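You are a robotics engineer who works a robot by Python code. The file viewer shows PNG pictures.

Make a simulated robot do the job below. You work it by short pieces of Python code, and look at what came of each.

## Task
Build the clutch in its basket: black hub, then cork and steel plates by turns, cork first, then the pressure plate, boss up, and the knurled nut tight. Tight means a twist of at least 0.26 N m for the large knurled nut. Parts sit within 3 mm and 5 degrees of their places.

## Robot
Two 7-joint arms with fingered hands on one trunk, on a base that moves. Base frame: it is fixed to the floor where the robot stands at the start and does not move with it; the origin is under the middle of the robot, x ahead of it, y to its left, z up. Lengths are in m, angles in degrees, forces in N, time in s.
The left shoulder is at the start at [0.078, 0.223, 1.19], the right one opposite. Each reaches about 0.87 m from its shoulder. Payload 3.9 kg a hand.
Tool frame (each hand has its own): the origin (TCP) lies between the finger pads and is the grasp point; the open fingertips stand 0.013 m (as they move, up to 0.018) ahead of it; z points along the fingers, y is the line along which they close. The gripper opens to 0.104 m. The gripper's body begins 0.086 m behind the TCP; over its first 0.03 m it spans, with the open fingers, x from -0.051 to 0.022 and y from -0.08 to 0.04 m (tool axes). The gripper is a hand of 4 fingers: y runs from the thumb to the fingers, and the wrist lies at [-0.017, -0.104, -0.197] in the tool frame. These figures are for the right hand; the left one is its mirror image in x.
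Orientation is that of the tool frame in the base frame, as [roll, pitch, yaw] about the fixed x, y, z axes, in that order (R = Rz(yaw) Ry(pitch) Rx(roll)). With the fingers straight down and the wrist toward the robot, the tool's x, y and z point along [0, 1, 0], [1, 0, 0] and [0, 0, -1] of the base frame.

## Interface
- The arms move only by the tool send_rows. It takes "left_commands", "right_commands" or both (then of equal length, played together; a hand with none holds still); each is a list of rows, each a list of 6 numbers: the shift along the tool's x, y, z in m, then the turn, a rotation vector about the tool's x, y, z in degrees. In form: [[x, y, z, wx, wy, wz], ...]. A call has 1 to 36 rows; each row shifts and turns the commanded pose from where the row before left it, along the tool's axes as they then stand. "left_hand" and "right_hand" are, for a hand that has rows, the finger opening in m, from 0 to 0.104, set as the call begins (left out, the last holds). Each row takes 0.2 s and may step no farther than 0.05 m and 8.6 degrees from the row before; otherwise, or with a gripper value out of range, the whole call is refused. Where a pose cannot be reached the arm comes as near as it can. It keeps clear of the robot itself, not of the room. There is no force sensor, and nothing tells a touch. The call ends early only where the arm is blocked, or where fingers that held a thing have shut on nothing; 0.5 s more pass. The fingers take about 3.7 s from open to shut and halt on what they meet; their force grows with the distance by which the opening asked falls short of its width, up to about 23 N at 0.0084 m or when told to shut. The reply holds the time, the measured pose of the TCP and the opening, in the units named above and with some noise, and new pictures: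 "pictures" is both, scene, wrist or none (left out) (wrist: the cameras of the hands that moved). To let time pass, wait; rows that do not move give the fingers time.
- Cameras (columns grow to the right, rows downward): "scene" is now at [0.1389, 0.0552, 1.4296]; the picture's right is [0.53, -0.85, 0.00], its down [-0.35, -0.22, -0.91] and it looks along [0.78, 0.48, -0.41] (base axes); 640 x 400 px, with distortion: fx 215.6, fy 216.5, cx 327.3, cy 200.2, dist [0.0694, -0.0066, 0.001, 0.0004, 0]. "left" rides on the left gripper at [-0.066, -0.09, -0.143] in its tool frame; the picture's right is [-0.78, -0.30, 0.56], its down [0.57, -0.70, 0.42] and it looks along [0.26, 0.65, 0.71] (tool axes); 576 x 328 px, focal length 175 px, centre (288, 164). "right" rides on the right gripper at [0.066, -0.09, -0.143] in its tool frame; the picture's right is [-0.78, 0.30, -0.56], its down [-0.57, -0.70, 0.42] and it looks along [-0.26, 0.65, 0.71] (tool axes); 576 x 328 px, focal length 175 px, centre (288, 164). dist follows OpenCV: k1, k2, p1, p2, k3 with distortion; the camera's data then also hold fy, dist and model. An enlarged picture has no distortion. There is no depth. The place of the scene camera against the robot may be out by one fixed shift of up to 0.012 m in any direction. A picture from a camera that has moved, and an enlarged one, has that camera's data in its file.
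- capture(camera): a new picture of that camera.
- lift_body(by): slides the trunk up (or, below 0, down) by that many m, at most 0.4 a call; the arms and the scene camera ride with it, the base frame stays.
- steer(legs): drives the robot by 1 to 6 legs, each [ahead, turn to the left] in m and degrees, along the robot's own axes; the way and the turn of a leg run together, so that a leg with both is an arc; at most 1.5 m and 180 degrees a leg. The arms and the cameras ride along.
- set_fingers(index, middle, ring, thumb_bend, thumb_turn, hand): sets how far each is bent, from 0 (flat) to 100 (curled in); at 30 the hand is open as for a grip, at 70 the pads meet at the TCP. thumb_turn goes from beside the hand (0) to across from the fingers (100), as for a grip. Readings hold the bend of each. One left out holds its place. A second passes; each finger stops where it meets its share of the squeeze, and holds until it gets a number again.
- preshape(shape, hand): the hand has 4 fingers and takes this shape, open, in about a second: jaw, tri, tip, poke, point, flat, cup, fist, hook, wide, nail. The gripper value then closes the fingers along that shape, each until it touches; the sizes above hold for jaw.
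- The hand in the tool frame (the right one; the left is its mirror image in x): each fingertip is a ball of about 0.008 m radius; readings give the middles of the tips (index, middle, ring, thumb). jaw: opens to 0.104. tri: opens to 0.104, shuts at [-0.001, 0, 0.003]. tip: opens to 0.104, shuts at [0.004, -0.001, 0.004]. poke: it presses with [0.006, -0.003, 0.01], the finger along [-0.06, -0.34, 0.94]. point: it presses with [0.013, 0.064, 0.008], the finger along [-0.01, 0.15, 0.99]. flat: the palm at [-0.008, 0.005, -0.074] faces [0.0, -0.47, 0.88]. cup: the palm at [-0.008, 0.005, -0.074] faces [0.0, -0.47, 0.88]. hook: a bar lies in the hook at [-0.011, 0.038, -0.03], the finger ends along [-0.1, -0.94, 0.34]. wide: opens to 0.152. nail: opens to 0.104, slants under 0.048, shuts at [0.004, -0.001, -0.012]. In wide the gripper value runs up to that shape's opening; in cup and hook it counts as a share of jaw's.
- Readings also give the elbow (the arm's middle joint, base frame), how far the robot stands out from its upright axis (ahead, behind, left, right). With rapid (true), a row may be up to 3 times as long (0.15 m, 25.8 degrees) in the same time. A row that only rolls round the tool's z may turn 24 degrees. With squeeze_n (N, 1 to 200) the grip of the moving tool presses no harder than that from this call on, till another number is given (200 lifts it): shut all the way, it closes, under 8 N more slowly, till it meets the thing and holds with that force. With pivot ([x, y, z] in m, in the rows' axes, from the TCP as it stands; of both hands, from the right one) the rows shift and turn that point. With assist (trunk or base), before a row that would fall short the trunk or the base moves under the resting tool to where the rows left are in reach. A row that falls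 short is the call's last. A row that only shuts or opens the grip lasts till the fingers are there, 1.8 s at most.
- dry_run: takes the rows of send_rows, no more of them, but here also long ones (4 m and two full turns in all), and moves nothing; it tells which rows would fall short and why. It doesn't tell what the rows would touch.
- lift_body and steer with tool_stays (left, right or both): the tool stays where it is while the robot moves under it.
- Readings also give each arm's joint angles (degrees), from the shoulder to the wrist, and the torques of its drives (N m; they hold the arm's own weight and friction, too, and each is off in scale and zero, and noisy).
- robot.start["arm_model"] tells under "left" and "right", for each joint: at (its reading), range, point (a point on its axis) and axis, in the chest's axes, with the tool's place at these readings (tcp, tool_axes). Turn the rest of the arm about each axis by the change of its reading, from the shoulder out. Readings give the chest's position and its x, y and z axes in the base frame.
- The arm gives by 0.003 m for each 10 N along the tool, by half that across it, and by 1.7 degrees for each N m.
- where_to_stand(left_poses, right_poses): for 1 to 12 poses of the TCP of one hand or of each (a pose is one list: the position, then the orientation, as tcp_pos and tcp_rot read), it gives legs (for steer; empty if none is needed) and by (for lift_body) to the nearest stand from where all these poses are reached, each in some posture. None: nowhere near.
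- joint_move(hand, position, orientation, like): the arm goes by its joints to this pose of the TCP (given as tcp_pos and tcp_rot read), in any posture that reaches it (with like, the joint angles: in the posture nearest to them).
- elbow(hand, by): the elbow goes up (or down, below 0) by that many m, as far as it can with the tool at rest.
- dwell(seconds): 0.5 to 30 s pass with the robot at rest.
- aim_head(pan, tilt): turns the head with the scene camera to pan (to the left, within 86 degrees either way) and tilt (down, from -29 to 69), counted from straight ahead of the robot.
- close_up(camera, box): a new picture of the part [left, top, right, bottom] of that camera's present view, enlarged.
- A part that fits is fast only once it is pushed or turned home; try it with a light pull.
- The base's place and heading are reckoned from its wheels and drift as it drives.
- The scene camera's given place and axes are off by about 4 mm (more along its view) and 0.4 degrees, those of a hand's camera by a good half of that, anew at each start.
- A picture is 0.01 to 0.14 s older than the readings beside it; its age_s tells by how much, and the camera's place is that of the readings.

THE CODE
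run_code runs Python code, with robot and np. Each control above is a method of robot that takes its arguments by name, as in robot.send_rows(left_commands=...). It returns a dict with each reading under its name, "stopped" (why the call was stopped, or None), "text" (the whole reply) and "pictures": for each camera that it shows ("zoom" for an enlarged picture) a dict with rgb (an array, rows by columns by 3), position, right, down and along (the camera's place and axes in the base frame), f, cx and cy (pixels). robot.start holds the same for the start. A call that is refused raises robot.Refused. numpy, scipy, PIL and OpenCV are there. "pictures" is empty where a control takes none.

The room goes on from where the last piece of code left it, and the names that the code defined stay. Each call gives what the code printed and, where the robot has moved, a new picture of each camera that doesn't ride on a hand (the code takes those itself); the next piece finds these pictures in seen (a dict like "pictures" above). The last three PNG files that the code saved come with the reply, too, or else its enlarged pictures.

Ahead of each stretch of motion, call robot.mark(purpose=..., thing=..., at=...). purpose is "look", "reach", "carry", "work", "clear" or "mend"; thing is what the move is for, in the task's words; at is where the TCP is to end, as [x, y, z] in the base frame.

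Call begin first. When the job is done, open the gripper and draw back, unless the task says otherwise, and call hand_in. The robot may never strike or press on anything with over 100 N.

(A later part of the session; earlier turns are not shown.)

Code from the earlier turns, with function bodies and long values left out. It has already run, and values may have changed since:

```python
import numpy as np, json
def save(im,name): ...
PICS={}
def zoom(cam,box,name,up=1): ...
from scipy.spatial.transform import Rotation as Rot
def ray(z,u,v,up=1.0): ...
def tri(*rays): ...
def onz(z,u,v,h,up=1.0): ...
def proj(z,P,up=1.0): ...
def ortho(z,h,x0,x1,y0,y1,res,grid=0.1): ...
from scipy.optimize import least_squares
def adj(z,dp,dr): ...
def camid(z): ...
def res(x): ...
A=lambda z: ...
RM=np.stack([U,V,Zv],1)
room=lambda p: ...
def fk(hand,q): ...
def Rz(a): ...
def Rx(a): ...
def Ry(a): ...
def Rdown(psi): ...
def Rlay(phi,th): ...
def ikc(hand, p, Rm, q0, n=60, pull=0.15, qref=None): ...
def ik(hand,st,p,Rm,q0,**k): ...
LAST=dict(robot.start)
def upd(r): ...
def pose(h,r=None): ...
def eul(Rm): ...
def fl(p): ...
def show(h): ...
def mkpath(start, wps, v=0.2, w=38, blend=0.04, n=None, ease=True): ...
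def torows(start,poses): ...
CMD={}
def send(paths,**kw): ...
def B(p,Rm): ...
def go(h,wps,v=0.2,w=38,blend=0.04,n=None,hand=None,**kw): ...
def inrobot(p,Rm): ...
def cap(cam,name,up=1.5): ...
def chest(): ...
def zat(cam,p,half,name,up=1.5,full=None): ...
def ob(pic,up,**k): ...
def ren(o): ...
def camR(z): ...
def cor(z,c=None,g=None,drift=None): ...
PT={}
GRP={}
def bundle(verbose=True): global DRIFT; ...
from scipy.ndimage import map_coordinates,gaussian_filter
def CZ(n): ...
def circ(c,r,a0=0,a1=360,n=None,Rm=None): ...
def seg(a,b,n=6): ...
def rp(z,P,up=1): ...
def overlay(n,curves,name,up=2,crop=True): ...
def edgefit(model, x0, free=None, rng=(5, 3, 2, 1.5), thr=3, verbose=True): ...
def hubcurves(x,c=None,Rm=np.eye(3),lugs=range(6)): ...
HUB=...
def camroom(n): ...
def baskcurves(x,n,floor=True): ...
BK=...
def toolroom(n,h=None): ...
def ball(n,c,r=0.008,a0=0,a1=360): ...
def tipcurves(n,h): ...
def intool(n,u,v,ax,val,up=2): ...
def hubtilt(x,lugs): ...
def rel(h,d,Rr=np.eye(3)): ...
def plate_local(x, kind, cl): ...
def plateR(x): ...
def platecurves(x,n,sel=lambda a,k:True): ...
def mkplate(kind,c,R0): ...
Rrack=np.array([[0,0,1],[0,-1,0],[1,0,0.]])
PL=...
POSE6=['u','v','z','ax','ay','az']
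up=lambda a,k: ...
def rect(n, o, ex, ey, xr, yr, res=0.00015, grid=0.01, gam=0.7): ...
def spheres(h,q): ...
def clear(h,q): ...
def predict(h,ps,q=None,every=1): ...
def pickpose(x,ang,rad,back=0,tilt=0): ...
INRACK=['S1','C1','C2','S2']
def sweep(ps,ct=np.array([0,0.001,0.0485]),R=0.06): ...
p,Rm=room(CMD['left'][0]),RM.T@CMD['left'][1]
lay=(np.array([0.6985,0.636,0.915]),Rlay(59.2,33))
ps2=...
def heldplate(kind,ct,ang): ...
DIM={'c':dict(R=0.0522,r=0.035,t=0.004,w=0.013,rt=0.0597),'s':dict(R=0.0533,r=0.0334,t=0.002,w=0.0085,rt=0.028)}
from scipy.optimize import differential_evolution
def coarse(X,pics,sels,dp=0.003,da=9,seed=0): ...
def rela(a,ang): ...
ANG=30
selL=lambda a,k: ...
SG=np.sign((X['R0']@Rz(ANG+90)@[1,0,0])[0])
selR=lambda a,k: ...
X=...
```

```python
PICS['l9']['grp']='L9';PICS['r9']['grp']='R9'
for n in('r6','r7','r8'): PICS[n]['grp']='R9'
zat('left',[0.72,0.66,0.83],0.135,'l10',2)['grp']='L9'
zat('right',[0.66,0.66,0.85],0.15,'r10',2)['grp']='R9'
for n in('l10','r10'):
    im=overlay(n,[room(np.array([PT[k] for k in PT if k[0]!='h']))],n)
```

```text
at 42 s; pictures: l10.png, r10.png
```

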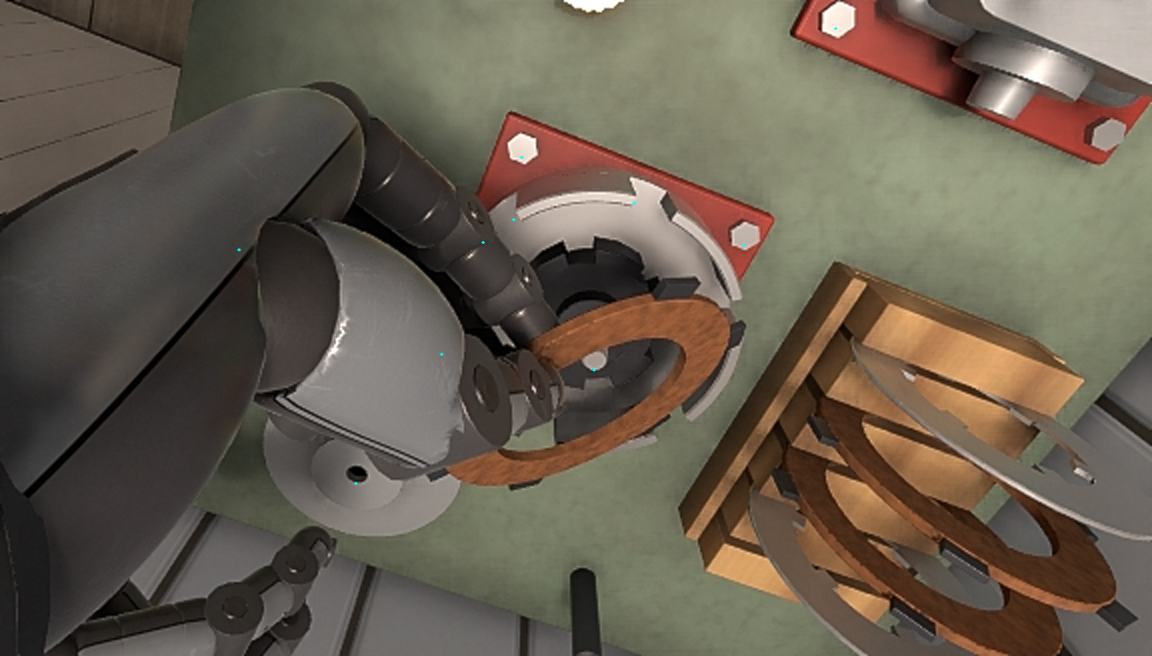

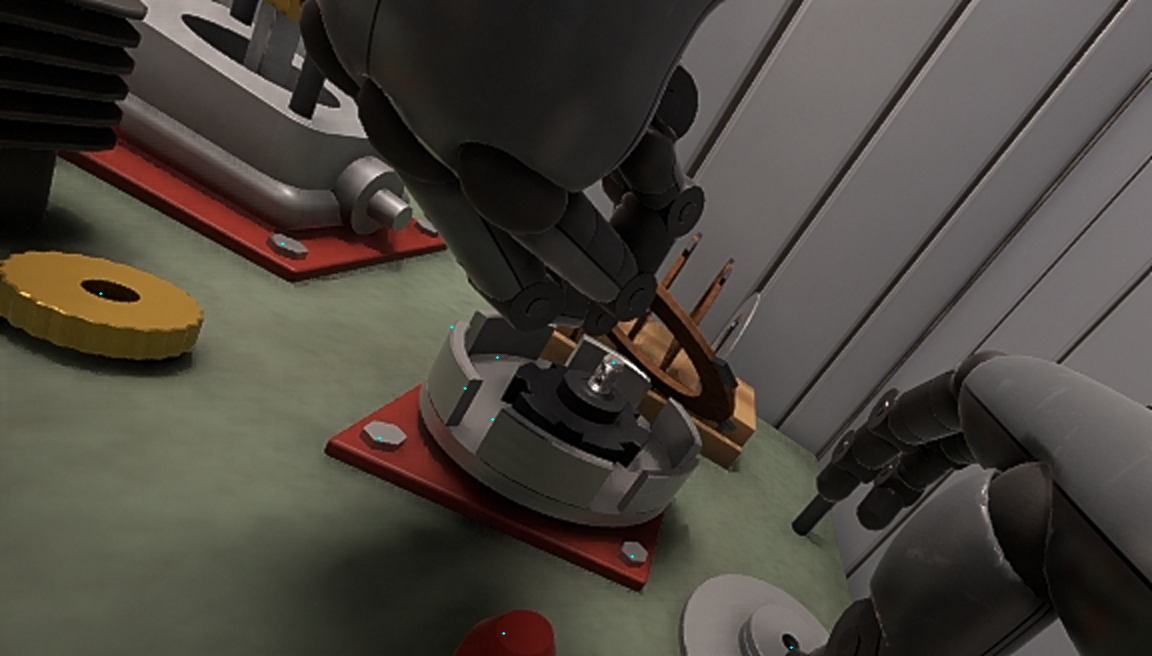

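```python
HUB.update(u=BK['u'],v=BK['v']-0.0002,z=0.8476,a=89.9,rx=0,ry=0)
def regpts(n,up_,**k):
    z=PICS[n]
    def res(g): return np.r_[(proj(cor(z,None,g),[PT[a] for a in k],up_)-np.array(list(k.values()))).ravel(),g[:3]/0.003,g[3:]/0.004]
    s=least_squares(res,np.zeros(6),x_scale=0.001);GRP[z['grp']]=s.x;print(n,room(s.x[:3])*1000,np.degrees(room(s.x[3:])),np.abs(s.fun[:-6]).max())
regpts('l10',2,bN=(523,149),bL=(746,237),cb=(837,20),stud=(595,361),pp=(357,474))
regpts('r10',2,bN=(385,433),bR=(635,550),cb=(288,243),nut=(110,291),stud=(615,358),pp=(792,644))
def hubvis(n):
    return hubcurves(HUB)
def register(n,g0,mask=None,rng=(4,2.5,1.5),extra=()):
    z=PICS[n];z['grp']=n;GRP[n]=np.array(g0,float)
    IM=[gaussian_filter(z['rgb'][...,k].astype(float),0.7) for k in range(3)];H,W=IM[0].shape
    cs=baskcurves(BK,n);cs=cs[:-4]+cs[-1:]+hubcurves(HUB)+list(extra);P=np.concatenate(cs);T=np.concatenate([np.gradient(q,axis=0) for q in cs])*0.2
    for R_ in rng:
        zz=CZ(n);uv=rp(zz,P);t=rp(zz,P+T)-uv;t/=np.linalg.norm(t,axis=1)[:,None]+1e-9;nn=np.stack([-t[:,1],t[:,0]],1)
        ss=np.arange(-R_-0.5,R_+0.51,0.125);Q=uv[:,None]+ss[None,:,None]*nn[:,None]
        g=np.sqrt(sum(np.gradient(map_coordinates(I,[Q[...,1],Q[...,0]],order=3,mode='nearest'),0.125,axis=1)**2 for I in IM)/3)
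        k=g.argmax(1);ok=(g.max(1)>5)&(k>0)&(k<len(ss)-1)&(uv[:,0]>2)&(uv[:,0]<W-3)&(uv[:,1]>2)&(uv[:,1]<H-3);q=uv+ss[k][:,None]*nn
        def res(v): return np.r_[((rp(cor(z,None,v),P)-q)*nn).sum(1)[ok],np.tile((v[:3]-g0[:3])/0.004,4),np.tile((v[3:]-g0[3:])/0.004,8)]
        s=least_squares(res,GRP[n],x_scale=0.001,loss='cauchy',f_scale=0.5);GRP[n]=s.x
    print(n,'reg',(room(s.x[:3])*1000).round(1),np.degrees(room(s.x[3:])).round(2),'n',ok.sum(),'med',np.median(np.abs(s.fun[:ok.sum()])).round(2))
    return s.x
GL=register('l9',GRP['L9']);GR=register('r9',GRP['R9'])
def fitheld(X,nl,nr,co=True,free=POSE6):
    if co: X=coarse(X,[nl,nr],[selL,selR],dp=0.005)
    X=edgefit(lambda x:[(nl,c) for c in platecurves(x,nl,selL)]+[(nr,c) for c in platecurves(x,nr,selR)],X,free=free,rng=(3,2,1.5),thr=2)
    for n in(nl,nr):
        cs=baskcurves(BK,n);overlay(n,platecurves(X,n)+cs[:-4]+cs[-1:],n)
    return X
X=fitheld(heldplate('c',[0.002,0.001,0.0485],30),'l9','r9')
X=fitheld(X,'l9','r9',False,POSE6+['R','r','t','w','rt'])
```

```text
l10 [2.0079 0.4218 1.3549] [-0.0287 -0.2353  0.0747] 0.9848242027032938
r10 [ 0.7124 -2.2162 -0.8804] [-0.0374  0.1891  0.1061] 1.722211051962745
l9 reg [2.6 0.9 0.7] [-0.02 -0.26  0.08] n 308 med 0.48
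r9 reg [-0.1 -0.3 -1.2] [-0.01  0.15  0.07] n 408 med 0.52
coarse [ 0.0025  0.002  -0.0023 -4.286  -0.483   2.8708] -177.1
{'u': 0.7249, 'v': 0.6689, 'z': 0.8845, 'ax': 0.209, 'ay': 0.0531, 'az': -0.2203} n 280 med 0.42
{'u': 0.7241, 'v': 0.6686, 'z': 0.8853, 'ax': 0.0394, 'ay': 0.721, 'az': -0.1106, 'R': 0.0532, 'r': 0.036, 't': 0.0039, 'w': 0.0126, 'rt': 0.0593} n 300 med 0.24
at 42 s; pictures: l9.png, r9.png
```

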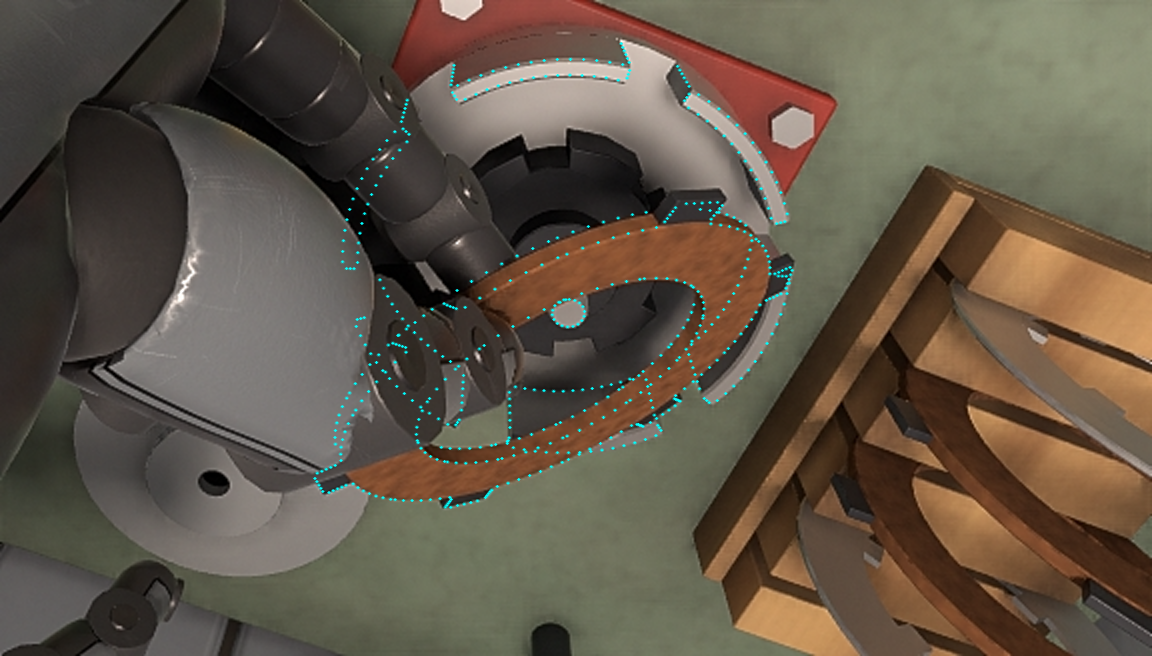

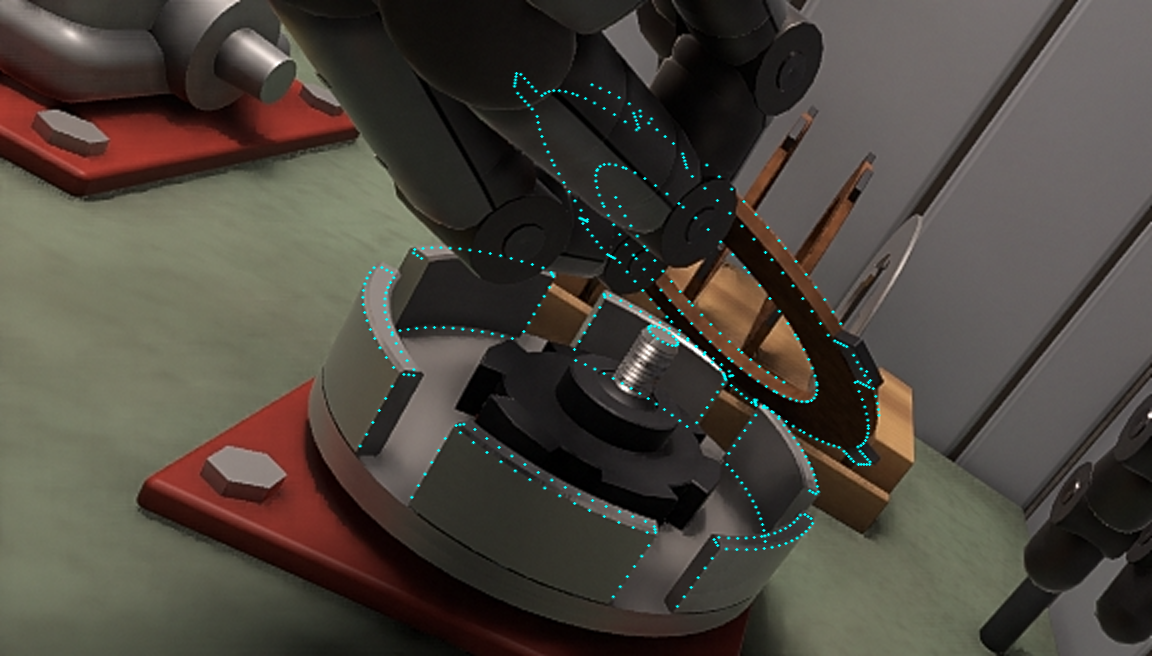

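```python
zat('right',[0.71,0.625,0.84],0.03,'r11',2)['grp']='r9'
zat('left',[0.675,0.68,0.842],0.03,'l11',2)['grp']='l9'
for n in('r11','l11'):
    im=overlay(n,baskcurves(BK,n)+hubcurves(HUB),n);save(255*(im/255.)**0.7,n+'.png')
```

```text
at 42 s; pictures: r11.png, l11.png
```

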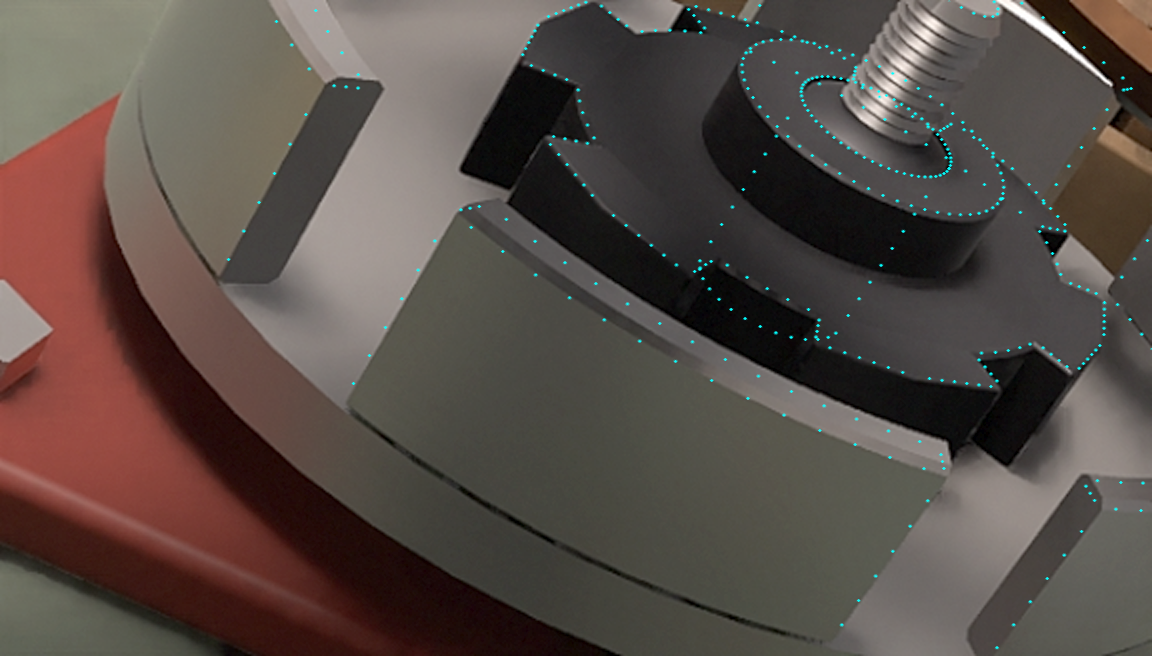

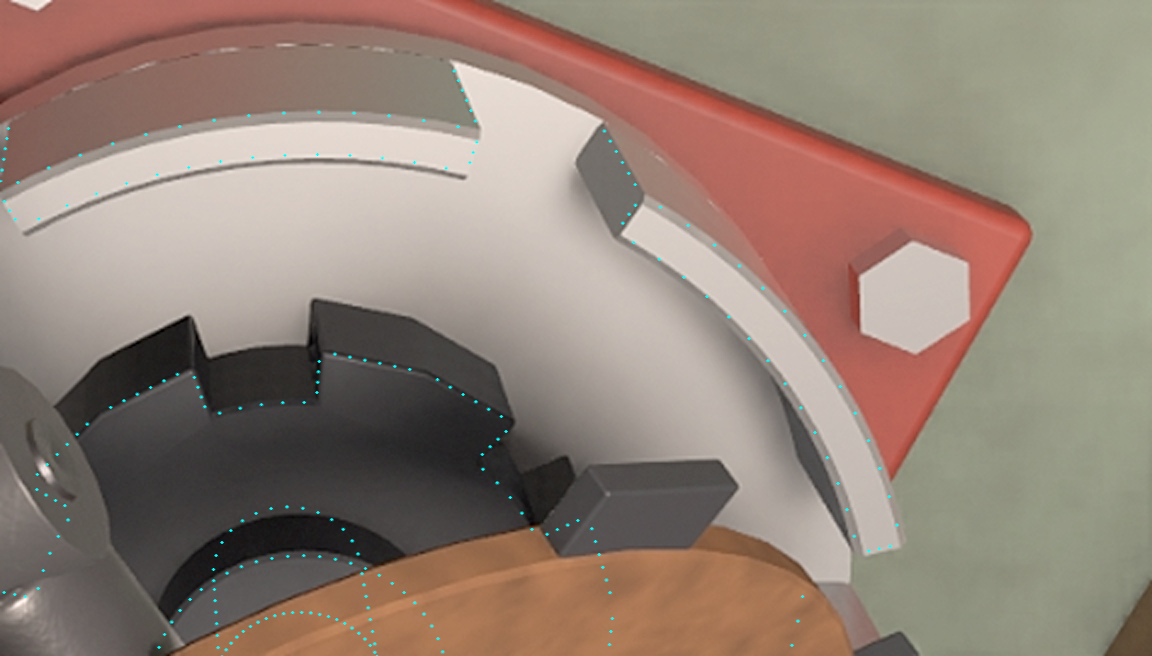

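```python
BK.update(ro=0.0587,ri=0.0549,zt=0.8465)
DIM['c']=dict(R=0.0532,r=0.036,t=0.0039,w=0.0128,rt=0.0593)
def sdf(P):
    d=P[:,:2]-[BK['u'],BK['v']];r=np.hypot(*d.T);a=np.degrees(np.arctan2(d[:,1],d[:,0]));z=P[:,2]
    def box(*q): q=np.stack(q,1);return np.linalg.norm(np.maximum(q,0),axis=1)+np.minimum(q.max(1),0)
    aw=np.abs((a-BK['a']+30)%60-30);ah=np.abs((a-HUB['a']+30)%60-30)
    wall=box(np.maximum(0.0547-r,r-0.0588),np.radians(7.8-aw)*r,z-0.847)
    hub=np.minimum.reduce([box(r-0.0324,np.radians(11.4-ah)*r,z-0.8385),box(r-0.0268,z-0.8385),box(r-0.015,z-0.8476),box(r-0.005,z-0.8665)])
    return wall,hub
def cloud(kind):
    x=DIM[kind];out=[]
    for s in(-1,0,1):
        t=s*x['t']/2;out+=[circ([0,0,t],x['R'],0,360,181),circ([0,0,t],x['r'],0,360,181)]
        for k in range(6):
            Q=Rz(60*k+(30 if kind=='c' else 0));w=x['w']/2;r0=x['R']-0.0004 if kind=='c' else x['r'];r1=x['rt']
            for p,q in(([r1,-w,t],[r1,w,t]),([r0,w,t],[r1,w,t]),([r0,-w,t],[r1,-w,t])): out.append(seg(p,q,12)@Q.T)
    return np.concatenate(out)
def laypose(kind,ang,phi,th,fwd,level):
    Rm=Rlay(phi,th);R0=np.stack([-Rm[:,2],np.cross(Rm[:,1],-Rm[:,2]),Rm[:,1]],1)@Rz(-ang)
    c=np.array([BK['u'],BK['v'],0])+Rz(phi)@[fwd,0,0];c[2]=level-(cloud(kind)@R0.T)[:,2].min();return c,R0
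def window(kind,ang,phi,level,ths):
    Cl=cloud(kind)
    for th in ths:
        fs=np.arange(-0.016,0.004,0.0002);m=[]
        for f in fs:
            c,R0=laypose(kind,ang,phi,th,f,level);m.append(min(a.min() for a in sdf(Cl@R0.T+c)))
        m=np.array(m);ok=fs[m>0];print(th,'best',round(fs[m.argmax()]*1000,1),'clr',round(m.max()*1000,2),'free',(ok[[0,-1]]*1000).round(1) if len(ok) else None)
window('c',30,59.2,0.823,(36,33,30,27,24,20,17,14,11,8,4,0))
def describe(X,ang,phi):
    c=np.array([X['u'],X['v'],X['z']]);Q=Rz(-phi)@plateR(X)@Rz(ang);f=-Q[:,0];n=-Q[:,2];l=np.cross(n,f)
    e=Rot.from_matrix(np.stack([f,l,n],1)).as_euler('ZXY',degrees=True);d=Rz(-phi)@(c-[BK['u'],BK['v'],0]);P=cloud(X['kind'])@plateR(X).T+c
    print('fwd %.1f left %.1f z %.4f yaw %.1f roll %.1f tilt %.1f low %.4f'%(d[0]*1000,d[1]*1000,c[2],e[0],e[1],e[2],P[:,2].min()),'clr',[round(a.min()*1000,1) for a in sdf(P)])
def handfor(X,c,R0,off=np.zeros(3)):
    # commanded hand pose that brings the held plate X to (c,R0)
    p,Rm=toolroom(None,'left');Q=R0@plateR(X).T;p=p+off
    d=Q@(p-np.array([X['u'],X['v'],X['z']]))+c-p
    return rel('left',d,Q)
describe(X,30,59.2)
```

```text
36 best 3.8 clr -0.62 free None
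33 best 3.8 clr 0.32 free [3.6 3.8]
30 best 3.6 clr 0.73 free [2.8 3.8]
27 best 3.0 clr 0.7 free [2.2 3.8]
24 best 2.4 clr 0.66 free [1.6 3.2]
20 best 1.6 clr 0.68 free [0.8 2.4]
17 best 0.6 clr 0.18 free [0.4 0.8]
14 best -0.0 clr 0.07 free [-0. -0.]
11 best -0.0 clr 0.32 free [-0.4  0.4]
8 best -0.0 clr 0.59 free [-0.6  0.6]
4 best -0.0 clr 0.86 free [-1.  1.]
0 best -0.0 clr 1.01 free [-1.2  1.2]
fwd 0.8 left -4.4 z 0.8853 yaw 3.2 roll -1.9 tilt 36.8 low 0.8480 clr [np.float64(6.0), np.float64(16.3)]
at 42 s; pictures: none, as the robot has not moved
```

```python
OFF=np.array([0.0033,0.0008,0.001])
c,R0=laypose('c',30,59.2,32,0.0041,0.823)
go('left',[handfor(X,c+[0,0,0.026],R0,OFF),handfor(X,c+[0,0,0.012],R0,OFF)],v=0.03,w=12,blend=0.004)
def follow(X,old):
    p0,R0=old;p1,R1=toolroom(None,'left');Q=R1@R0.T;c=Q@(np.array([X['u'],X['v'],X['z']])-p0-OFF)+p1+OFF
    return dict(mkplate(X['kind'],c,Q@plateR(X)))
CNT=[12]
def look(X,co=False):
    global GL,GR
    CNT[0]+=1;nl,nr='l%d'%CNT[0],'r%d'%CNT[0]
    zat('right',[0.72,0.665,0.855],0.07,nr,2);zat('left',[0.72,0.67,0.85],0.075,nl,2)
    register(nl,GL);register(nr,GR);X=fitheld(X,nl,nr,co);X['tool']=toolroom(None,'left');return X
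X=look(follow(X,toolroom('l9')));describe(X,30,59.2)
```

```text
left err mm(room) [ 1.5 -1.5  0.1] deg [-0.08  0.06 -0.11]
l13 reg [ 2.7  0.9 -0.2] [-0.03 -0.26  0.09] n 289 med 0.38
r13 reg [-0.3  1.4 -2.1] [-0.01  0.17  0.02] n 367 med 0.53
{'u': 0.7218, 'v': 0.6733, 'z': 0.8676, 'ax': -0.0772, 'ay': 0.0376, 'az': 0.2391} n 306 med 0.28
fwd 3.7 left -0.1 z 0.8676 yaw -0.2 roll 0.1 tilt 32.2 low 0.8344 clr [np.float64(0.8), np.float64(8.3)]
at 44 s; pictures: scene, l13.png, r13.png
```

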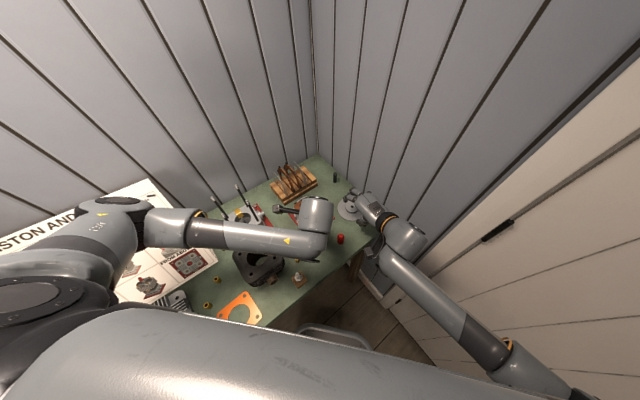

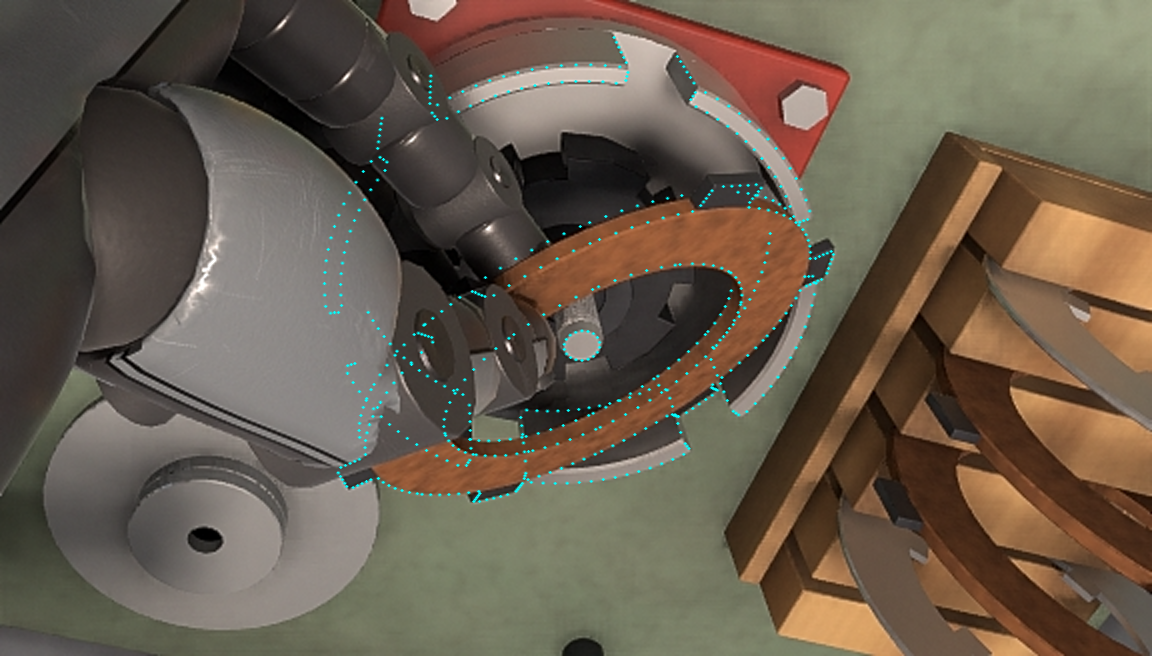

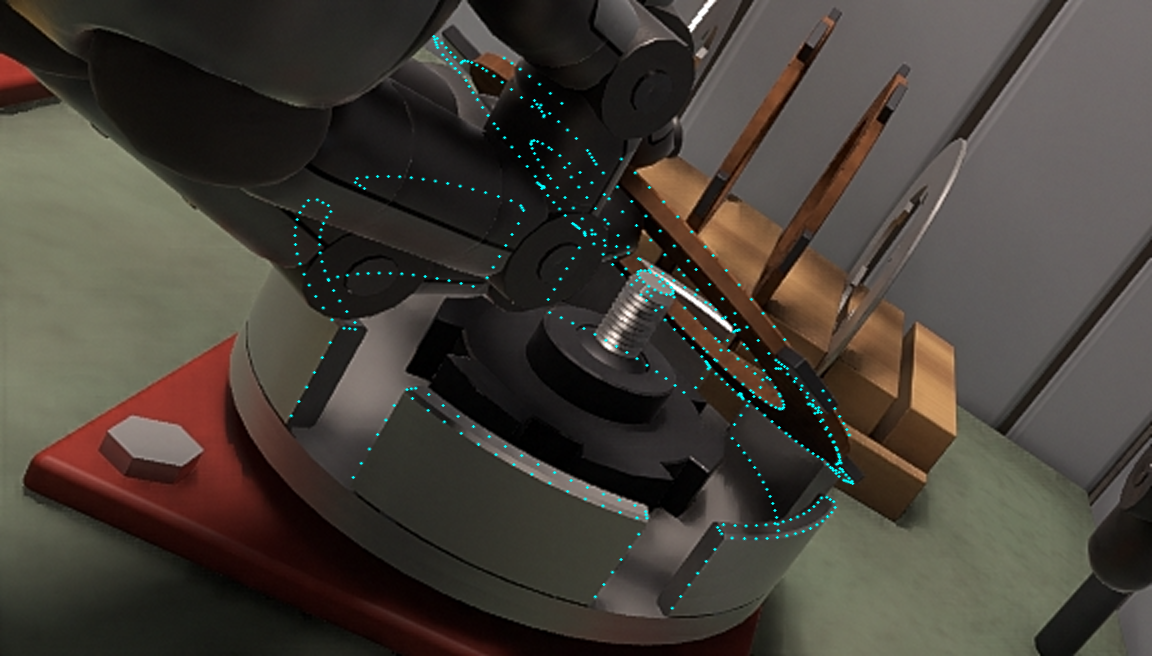

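```python
c,R0=laypose('c',30,59.2,31,0.0038,0.8232)
go('left',[handfor(X,c,R0,OFF)],v=0.025,w=12)
show('left');print(LAST['left_fingertips'])
X=look(follow(X,X['tool']));describe(X,30,59.2)
```

```text
left err mm(room) [ 0.4 -2.   0. ] deg [-0.02 -0.03  0.28]
left t 45.0 room [0.6943 0.6371 0.8814] base [0.918  0.2126 0.8814] [-117.1, 2.1, -62.8] gap 0.0006 
  q [36.3, 47.4, -80.6, 121.3, 17.3, -85.9, -77.3] elbow [0.348 0.692 1.123] tq [6.76, 3.18, 8.28, 6.77, -1.94, 0.08, 0.03]
[[-0.0074, 0.0075, 0.0039], [0.0112, 0.0069, 0.0024], [0.0303, -0.0042, -0.0643], [-0.0004, -0.0078, 0.0028]]
l14 reg [2.9 0.9 0.2] [-0.02 -0.27  0.09] n 320 med 0.48
r14 reg [-1.   1.6 -1.9] [-0.04  0.13 -0.13] n 338 med 0.55
{'u': 0.7215, 'v': 0.6724, 'z': 0.8554, 'ax': -0.0299, 'ay': 0.0225, 'az': -0.1024} n 267 med 0.26
fwd 2.7 left -0.3 z 0.8554 yaw 0.3 roll -0.0 tilt 30.9 low 0.8233 clr [np.float64(-0.2), np.float64(0.2)]
at 45 s; pictures: scene, l14.png, r14.png
```

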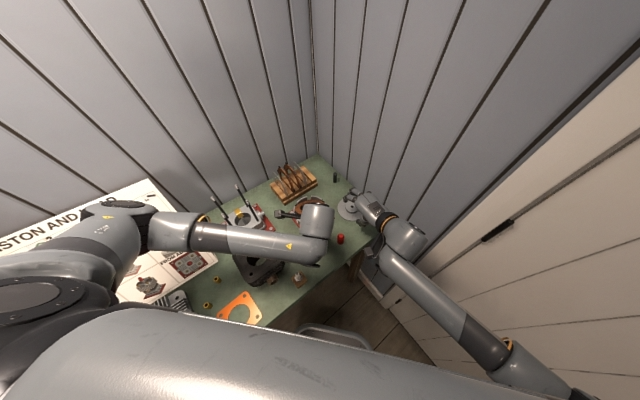

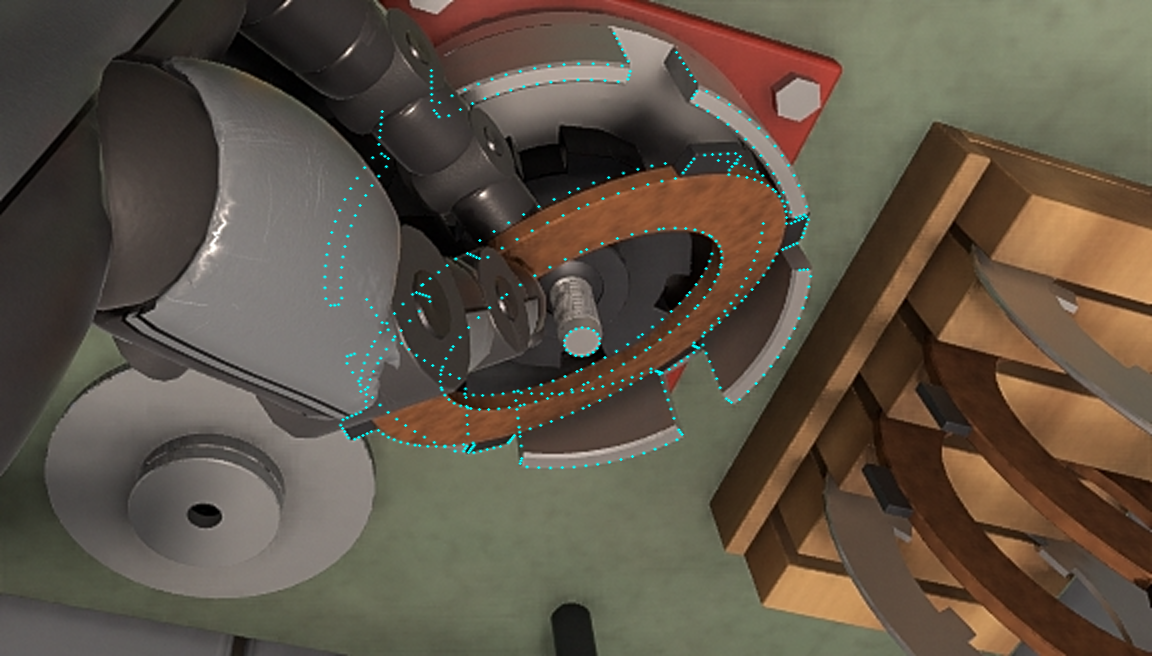

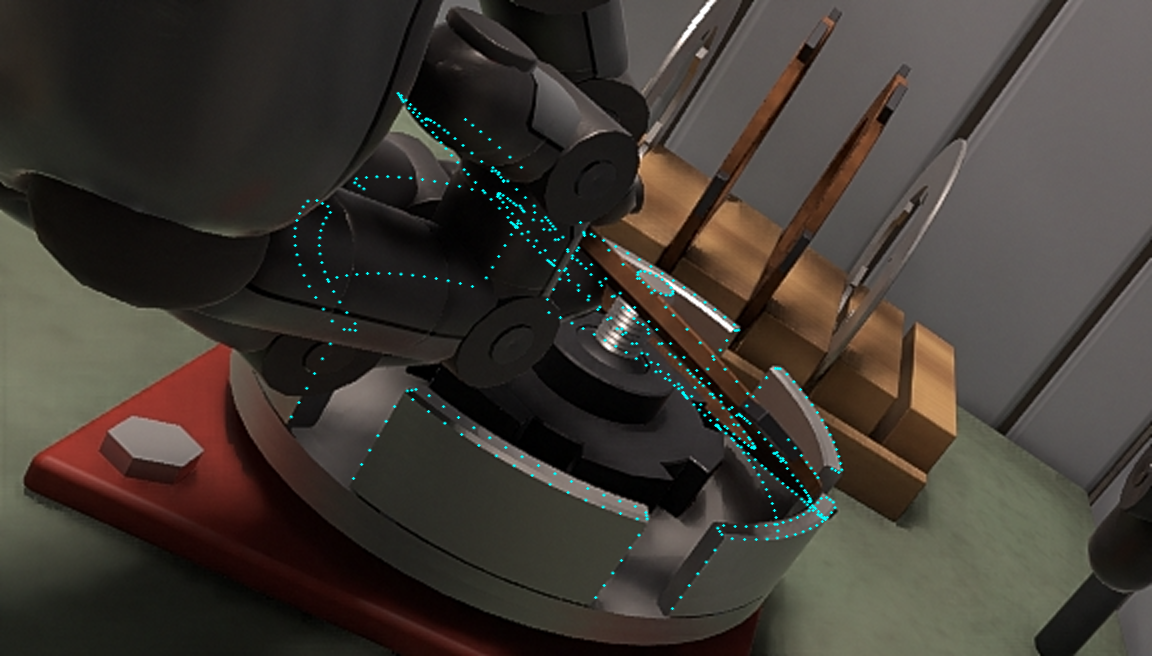

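```python
back=lambda d,phi,dz=0: rel('left',Rz(phi)@[-d,0,dz])
robot.mark(purpose='clear',thing='cork plate',at=fl(back(0.035,59.2)[0]))
upd(robot.set_fingers(index=69,middle=69,thumb_bend=60,hand='left'));print(LAST['left_fingertips'],LAST['left_bend'])
X=look(X);describe(X,30,59.2)
go('left',[back(0.035,59.2)],v=0.04)
show('left')
zat('right',[0.72,0.665,0.845],0.07,'r20',2);zat('left',[0.72,0.67,0.84],0.075,'l20',2);
```

```text
[[-0.0083, 0.0089, 0.0036], [0.0107, 0.0096, 0.0032], [0.0303, -0.0042, -0.0643], [0.0016, -0.0205, 0.0033]] [68.0, 70.0, 100.0, 61.0, 100.0]
l15 reg [2.9 0.8 0.1] [-0.01 -0.26  0.1 ] n 310 med 0.4
r15 reg [-0.5  1.2 -1.8] [-0.04  0.13  0.01] n 329 med 0.56
{'u': 0.722, 'v': 0.673, 'z': 0.8557, 'ax': -0.027, 'ay': 0.6798, 'az': 0.225} n 232 med 0.34
fwd 3.5 left -0.4 z 0.8557 yaw 0.6 roll 0.5 tilt 31.3 low 0.8232 clr [np.float64(0.1), np.float64(0.9)]
left err mm(room) [ 1.5 -1.   0.1] deg [-0.02 -0.03  0.28]
left t 47.7 room [0.6775 0.6081 0.8815] base [0.8891 0.1956 0.8815] [-117.1, 2.1, -62.8] gap 0.0162 
  q [34.4, 46.5, -83.1, 124.8, 13.8, -89.4, -74.4] elbow [0.343 0.687 1.116] tq [5.95, 2.23, 7.31, 6.7, -1.63, -0.04, 0.02]
at 48 s; pictures: scene, r15.png, r20.png, l20.png
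```

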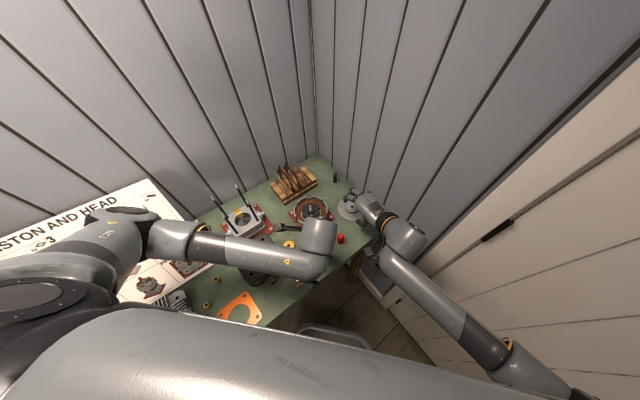

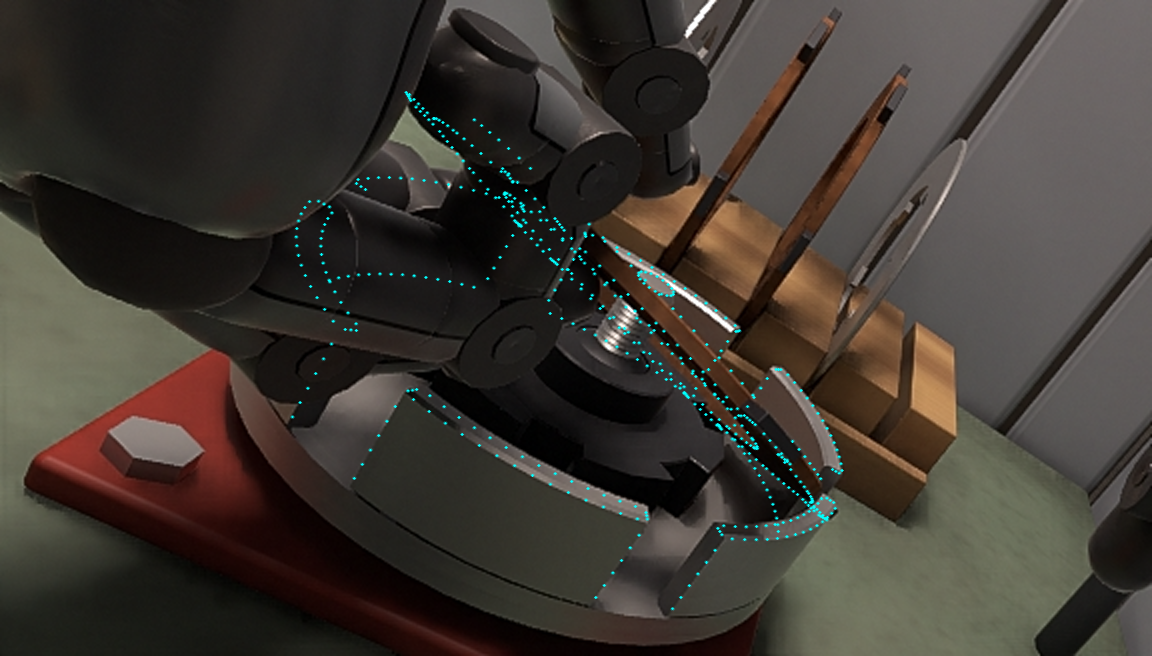

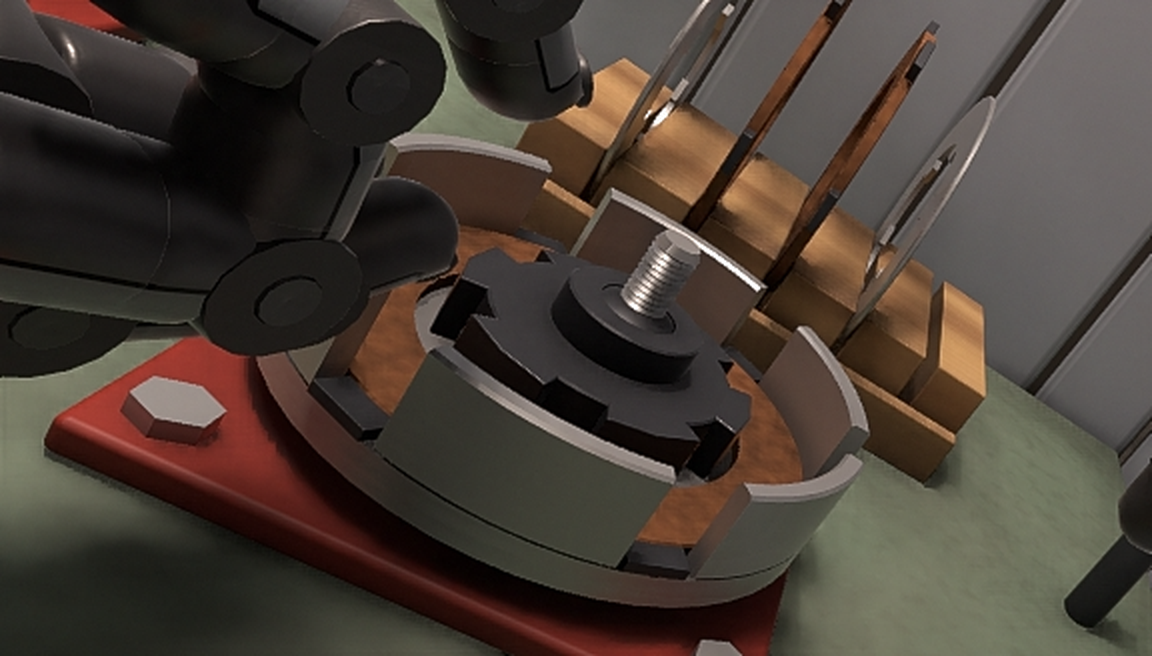

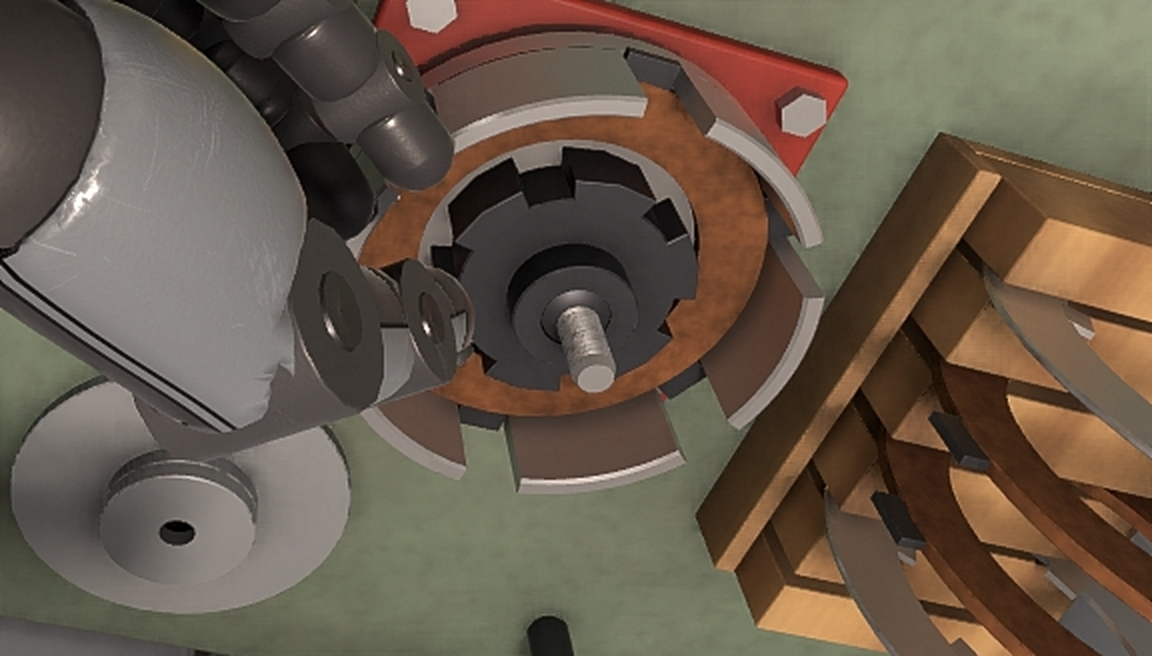

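```python
register('l20',GL);register('r20',GR)
def seated(kind,level,nl,nr,yaw):
    Y=mkplate(kind,[BK['u'],BK['v'],level+DIM[kind]['t']/2],Rz(yaw))
    Y=edgefit(lambda x:[(n,c) for n in(nl,nr) for c in platecurves(x,n,lambda a,k:k in('o','i','t'))],Y,free=POSE6,rng=(3,2,1.5),thr=4)
    for n in(nl,nr): overlay(n,platecurves(Y,n,lambda a,k:k in('o','i','t')),n)
    return Y
Y=seated('c',0.823,'l20','r20',29.2)
h=edgefit(lambda x:[(n,c) for n in('l20','r20') for c in hubcurves(x)],HUB,free=['u','v','z','a'],rng=(3,2,1.5))
DIM['s'].update(R=0.0532)
def window(kind,ang,phi,level,ths):
    Cl=cloud(kind)
    for th in ths:
        fs=np.arange(-0.004,0.016,0.0002);m=[]
        for f in fs:
            c,R0=laypose(kind,ang,phi,th,f,level);m.append(min(a.min() for a in sdf(Cl@R0.T+c)))
        m=np.array(m);ok=fs[m>0];sh=DIM[kind]['R']*(1-np.cos(np.radians(th)))+DIM[kind]['t']/2*np.sin(np.radians(th))
        print(th,'best',round(fs[m.argmax()]*1000,1),'clr',round(m.max()*1000,2),'free',(ok[[0,-1]]*1000).round(1) if len(ok) else None,'foot',((ok[[0,-1]]-sh)*1000).round(1) if len(ok) else None)
for ang,phi in((0,89.9),(30,59.9)):
    print(ang);window('s',ang,phi,0.827,(30,27,24,20,17,14,11,8,4,0))
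```

```text
l20 reg [ 3.6  0.6 -1.7] [-0.07 -0.24  0.07] n 416 med 0.4
r20 reg [-0.4  1.6 -1.6] [-0.12  0.08  0.04] n 394 med 0.53
{'u': 0.7197, 'v': 0.6696, 'z': 0.8253, 'ax': -0.4179, 'ay': 0.654, 'az': 0.4962} n 247 med 0.39
{'u': 0.7198, 'v': 0.6699, 'z': 0.8475, 'a': 89.9237} n 472 med 0.47
0
30 best 4.4 clr 0.53 free [4.  5.8] foot [-3.6 -1.8]
27 best 3.8 clr 0.68 free [3.  5.2] foot [-3.3 -1.1]
24 best 3.0 clr 0.77 free [2.4 4.6] foot [-2.6 -0.4]
20 best 2.4 clr 0.9 free [1.4 4. ] foot [-2.2  0.4]
17 best 1.6 clr 0.75 free [0.8 2.4] foot [-1.8 -0.2]
14 best 1.0 clr 0.79 free [0.2 2. ] foot [-1.6  0.2]
11 best 0.8 clr 0.85 free [-0.2  1.8] foot [-1.4  0.6]
8 best 0.2 clr 0.69 free [-0.4  1. ] foot [-1.1  0.3]
4 best 0.0 clr 0.85 free [-0.8  0.8] foot [-1.   0.6]
0 best 0.0 clr 1.0 free [-1.  1.] foot [-1.  1.]
30
30 best 15.8 clr 0.94 free [ 4.  15.8] foot [-3.6  8.2]
27 best 15.2 clr 0.79 free [ 3.2 15.8] foot [-3.1  9.5]
24 best 3.2 clr 0.77 free [2.4 4.6] foot [-2.6 -0.4]
20 best 2.4 clr 0.92 free [1.4 4. ] foot [-2.2  0.4]
17 best 1.8 clr 1.04 free [0.8 3.4] foot [-1.8  0.8]
14 best 1.0 clr 0.77 free [0.4 2.8] foot [-1.4  1. ]
11 best 0.6 clr 0.67 free [0.  1.2] foot [-1.2  0. ]
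8 best 0.2 clr 0.72 free [-0.4  1.2] foot [-1.1  0.5]
4 best 0.0 clr 0.85 free [-0.8  0.8] foot [-1.   0.6]
0 best 0.0 clr 1.0 free [-1.  1.] foot [-1.  1.]
at 48 s; pictures: l20.png, r20.png
```

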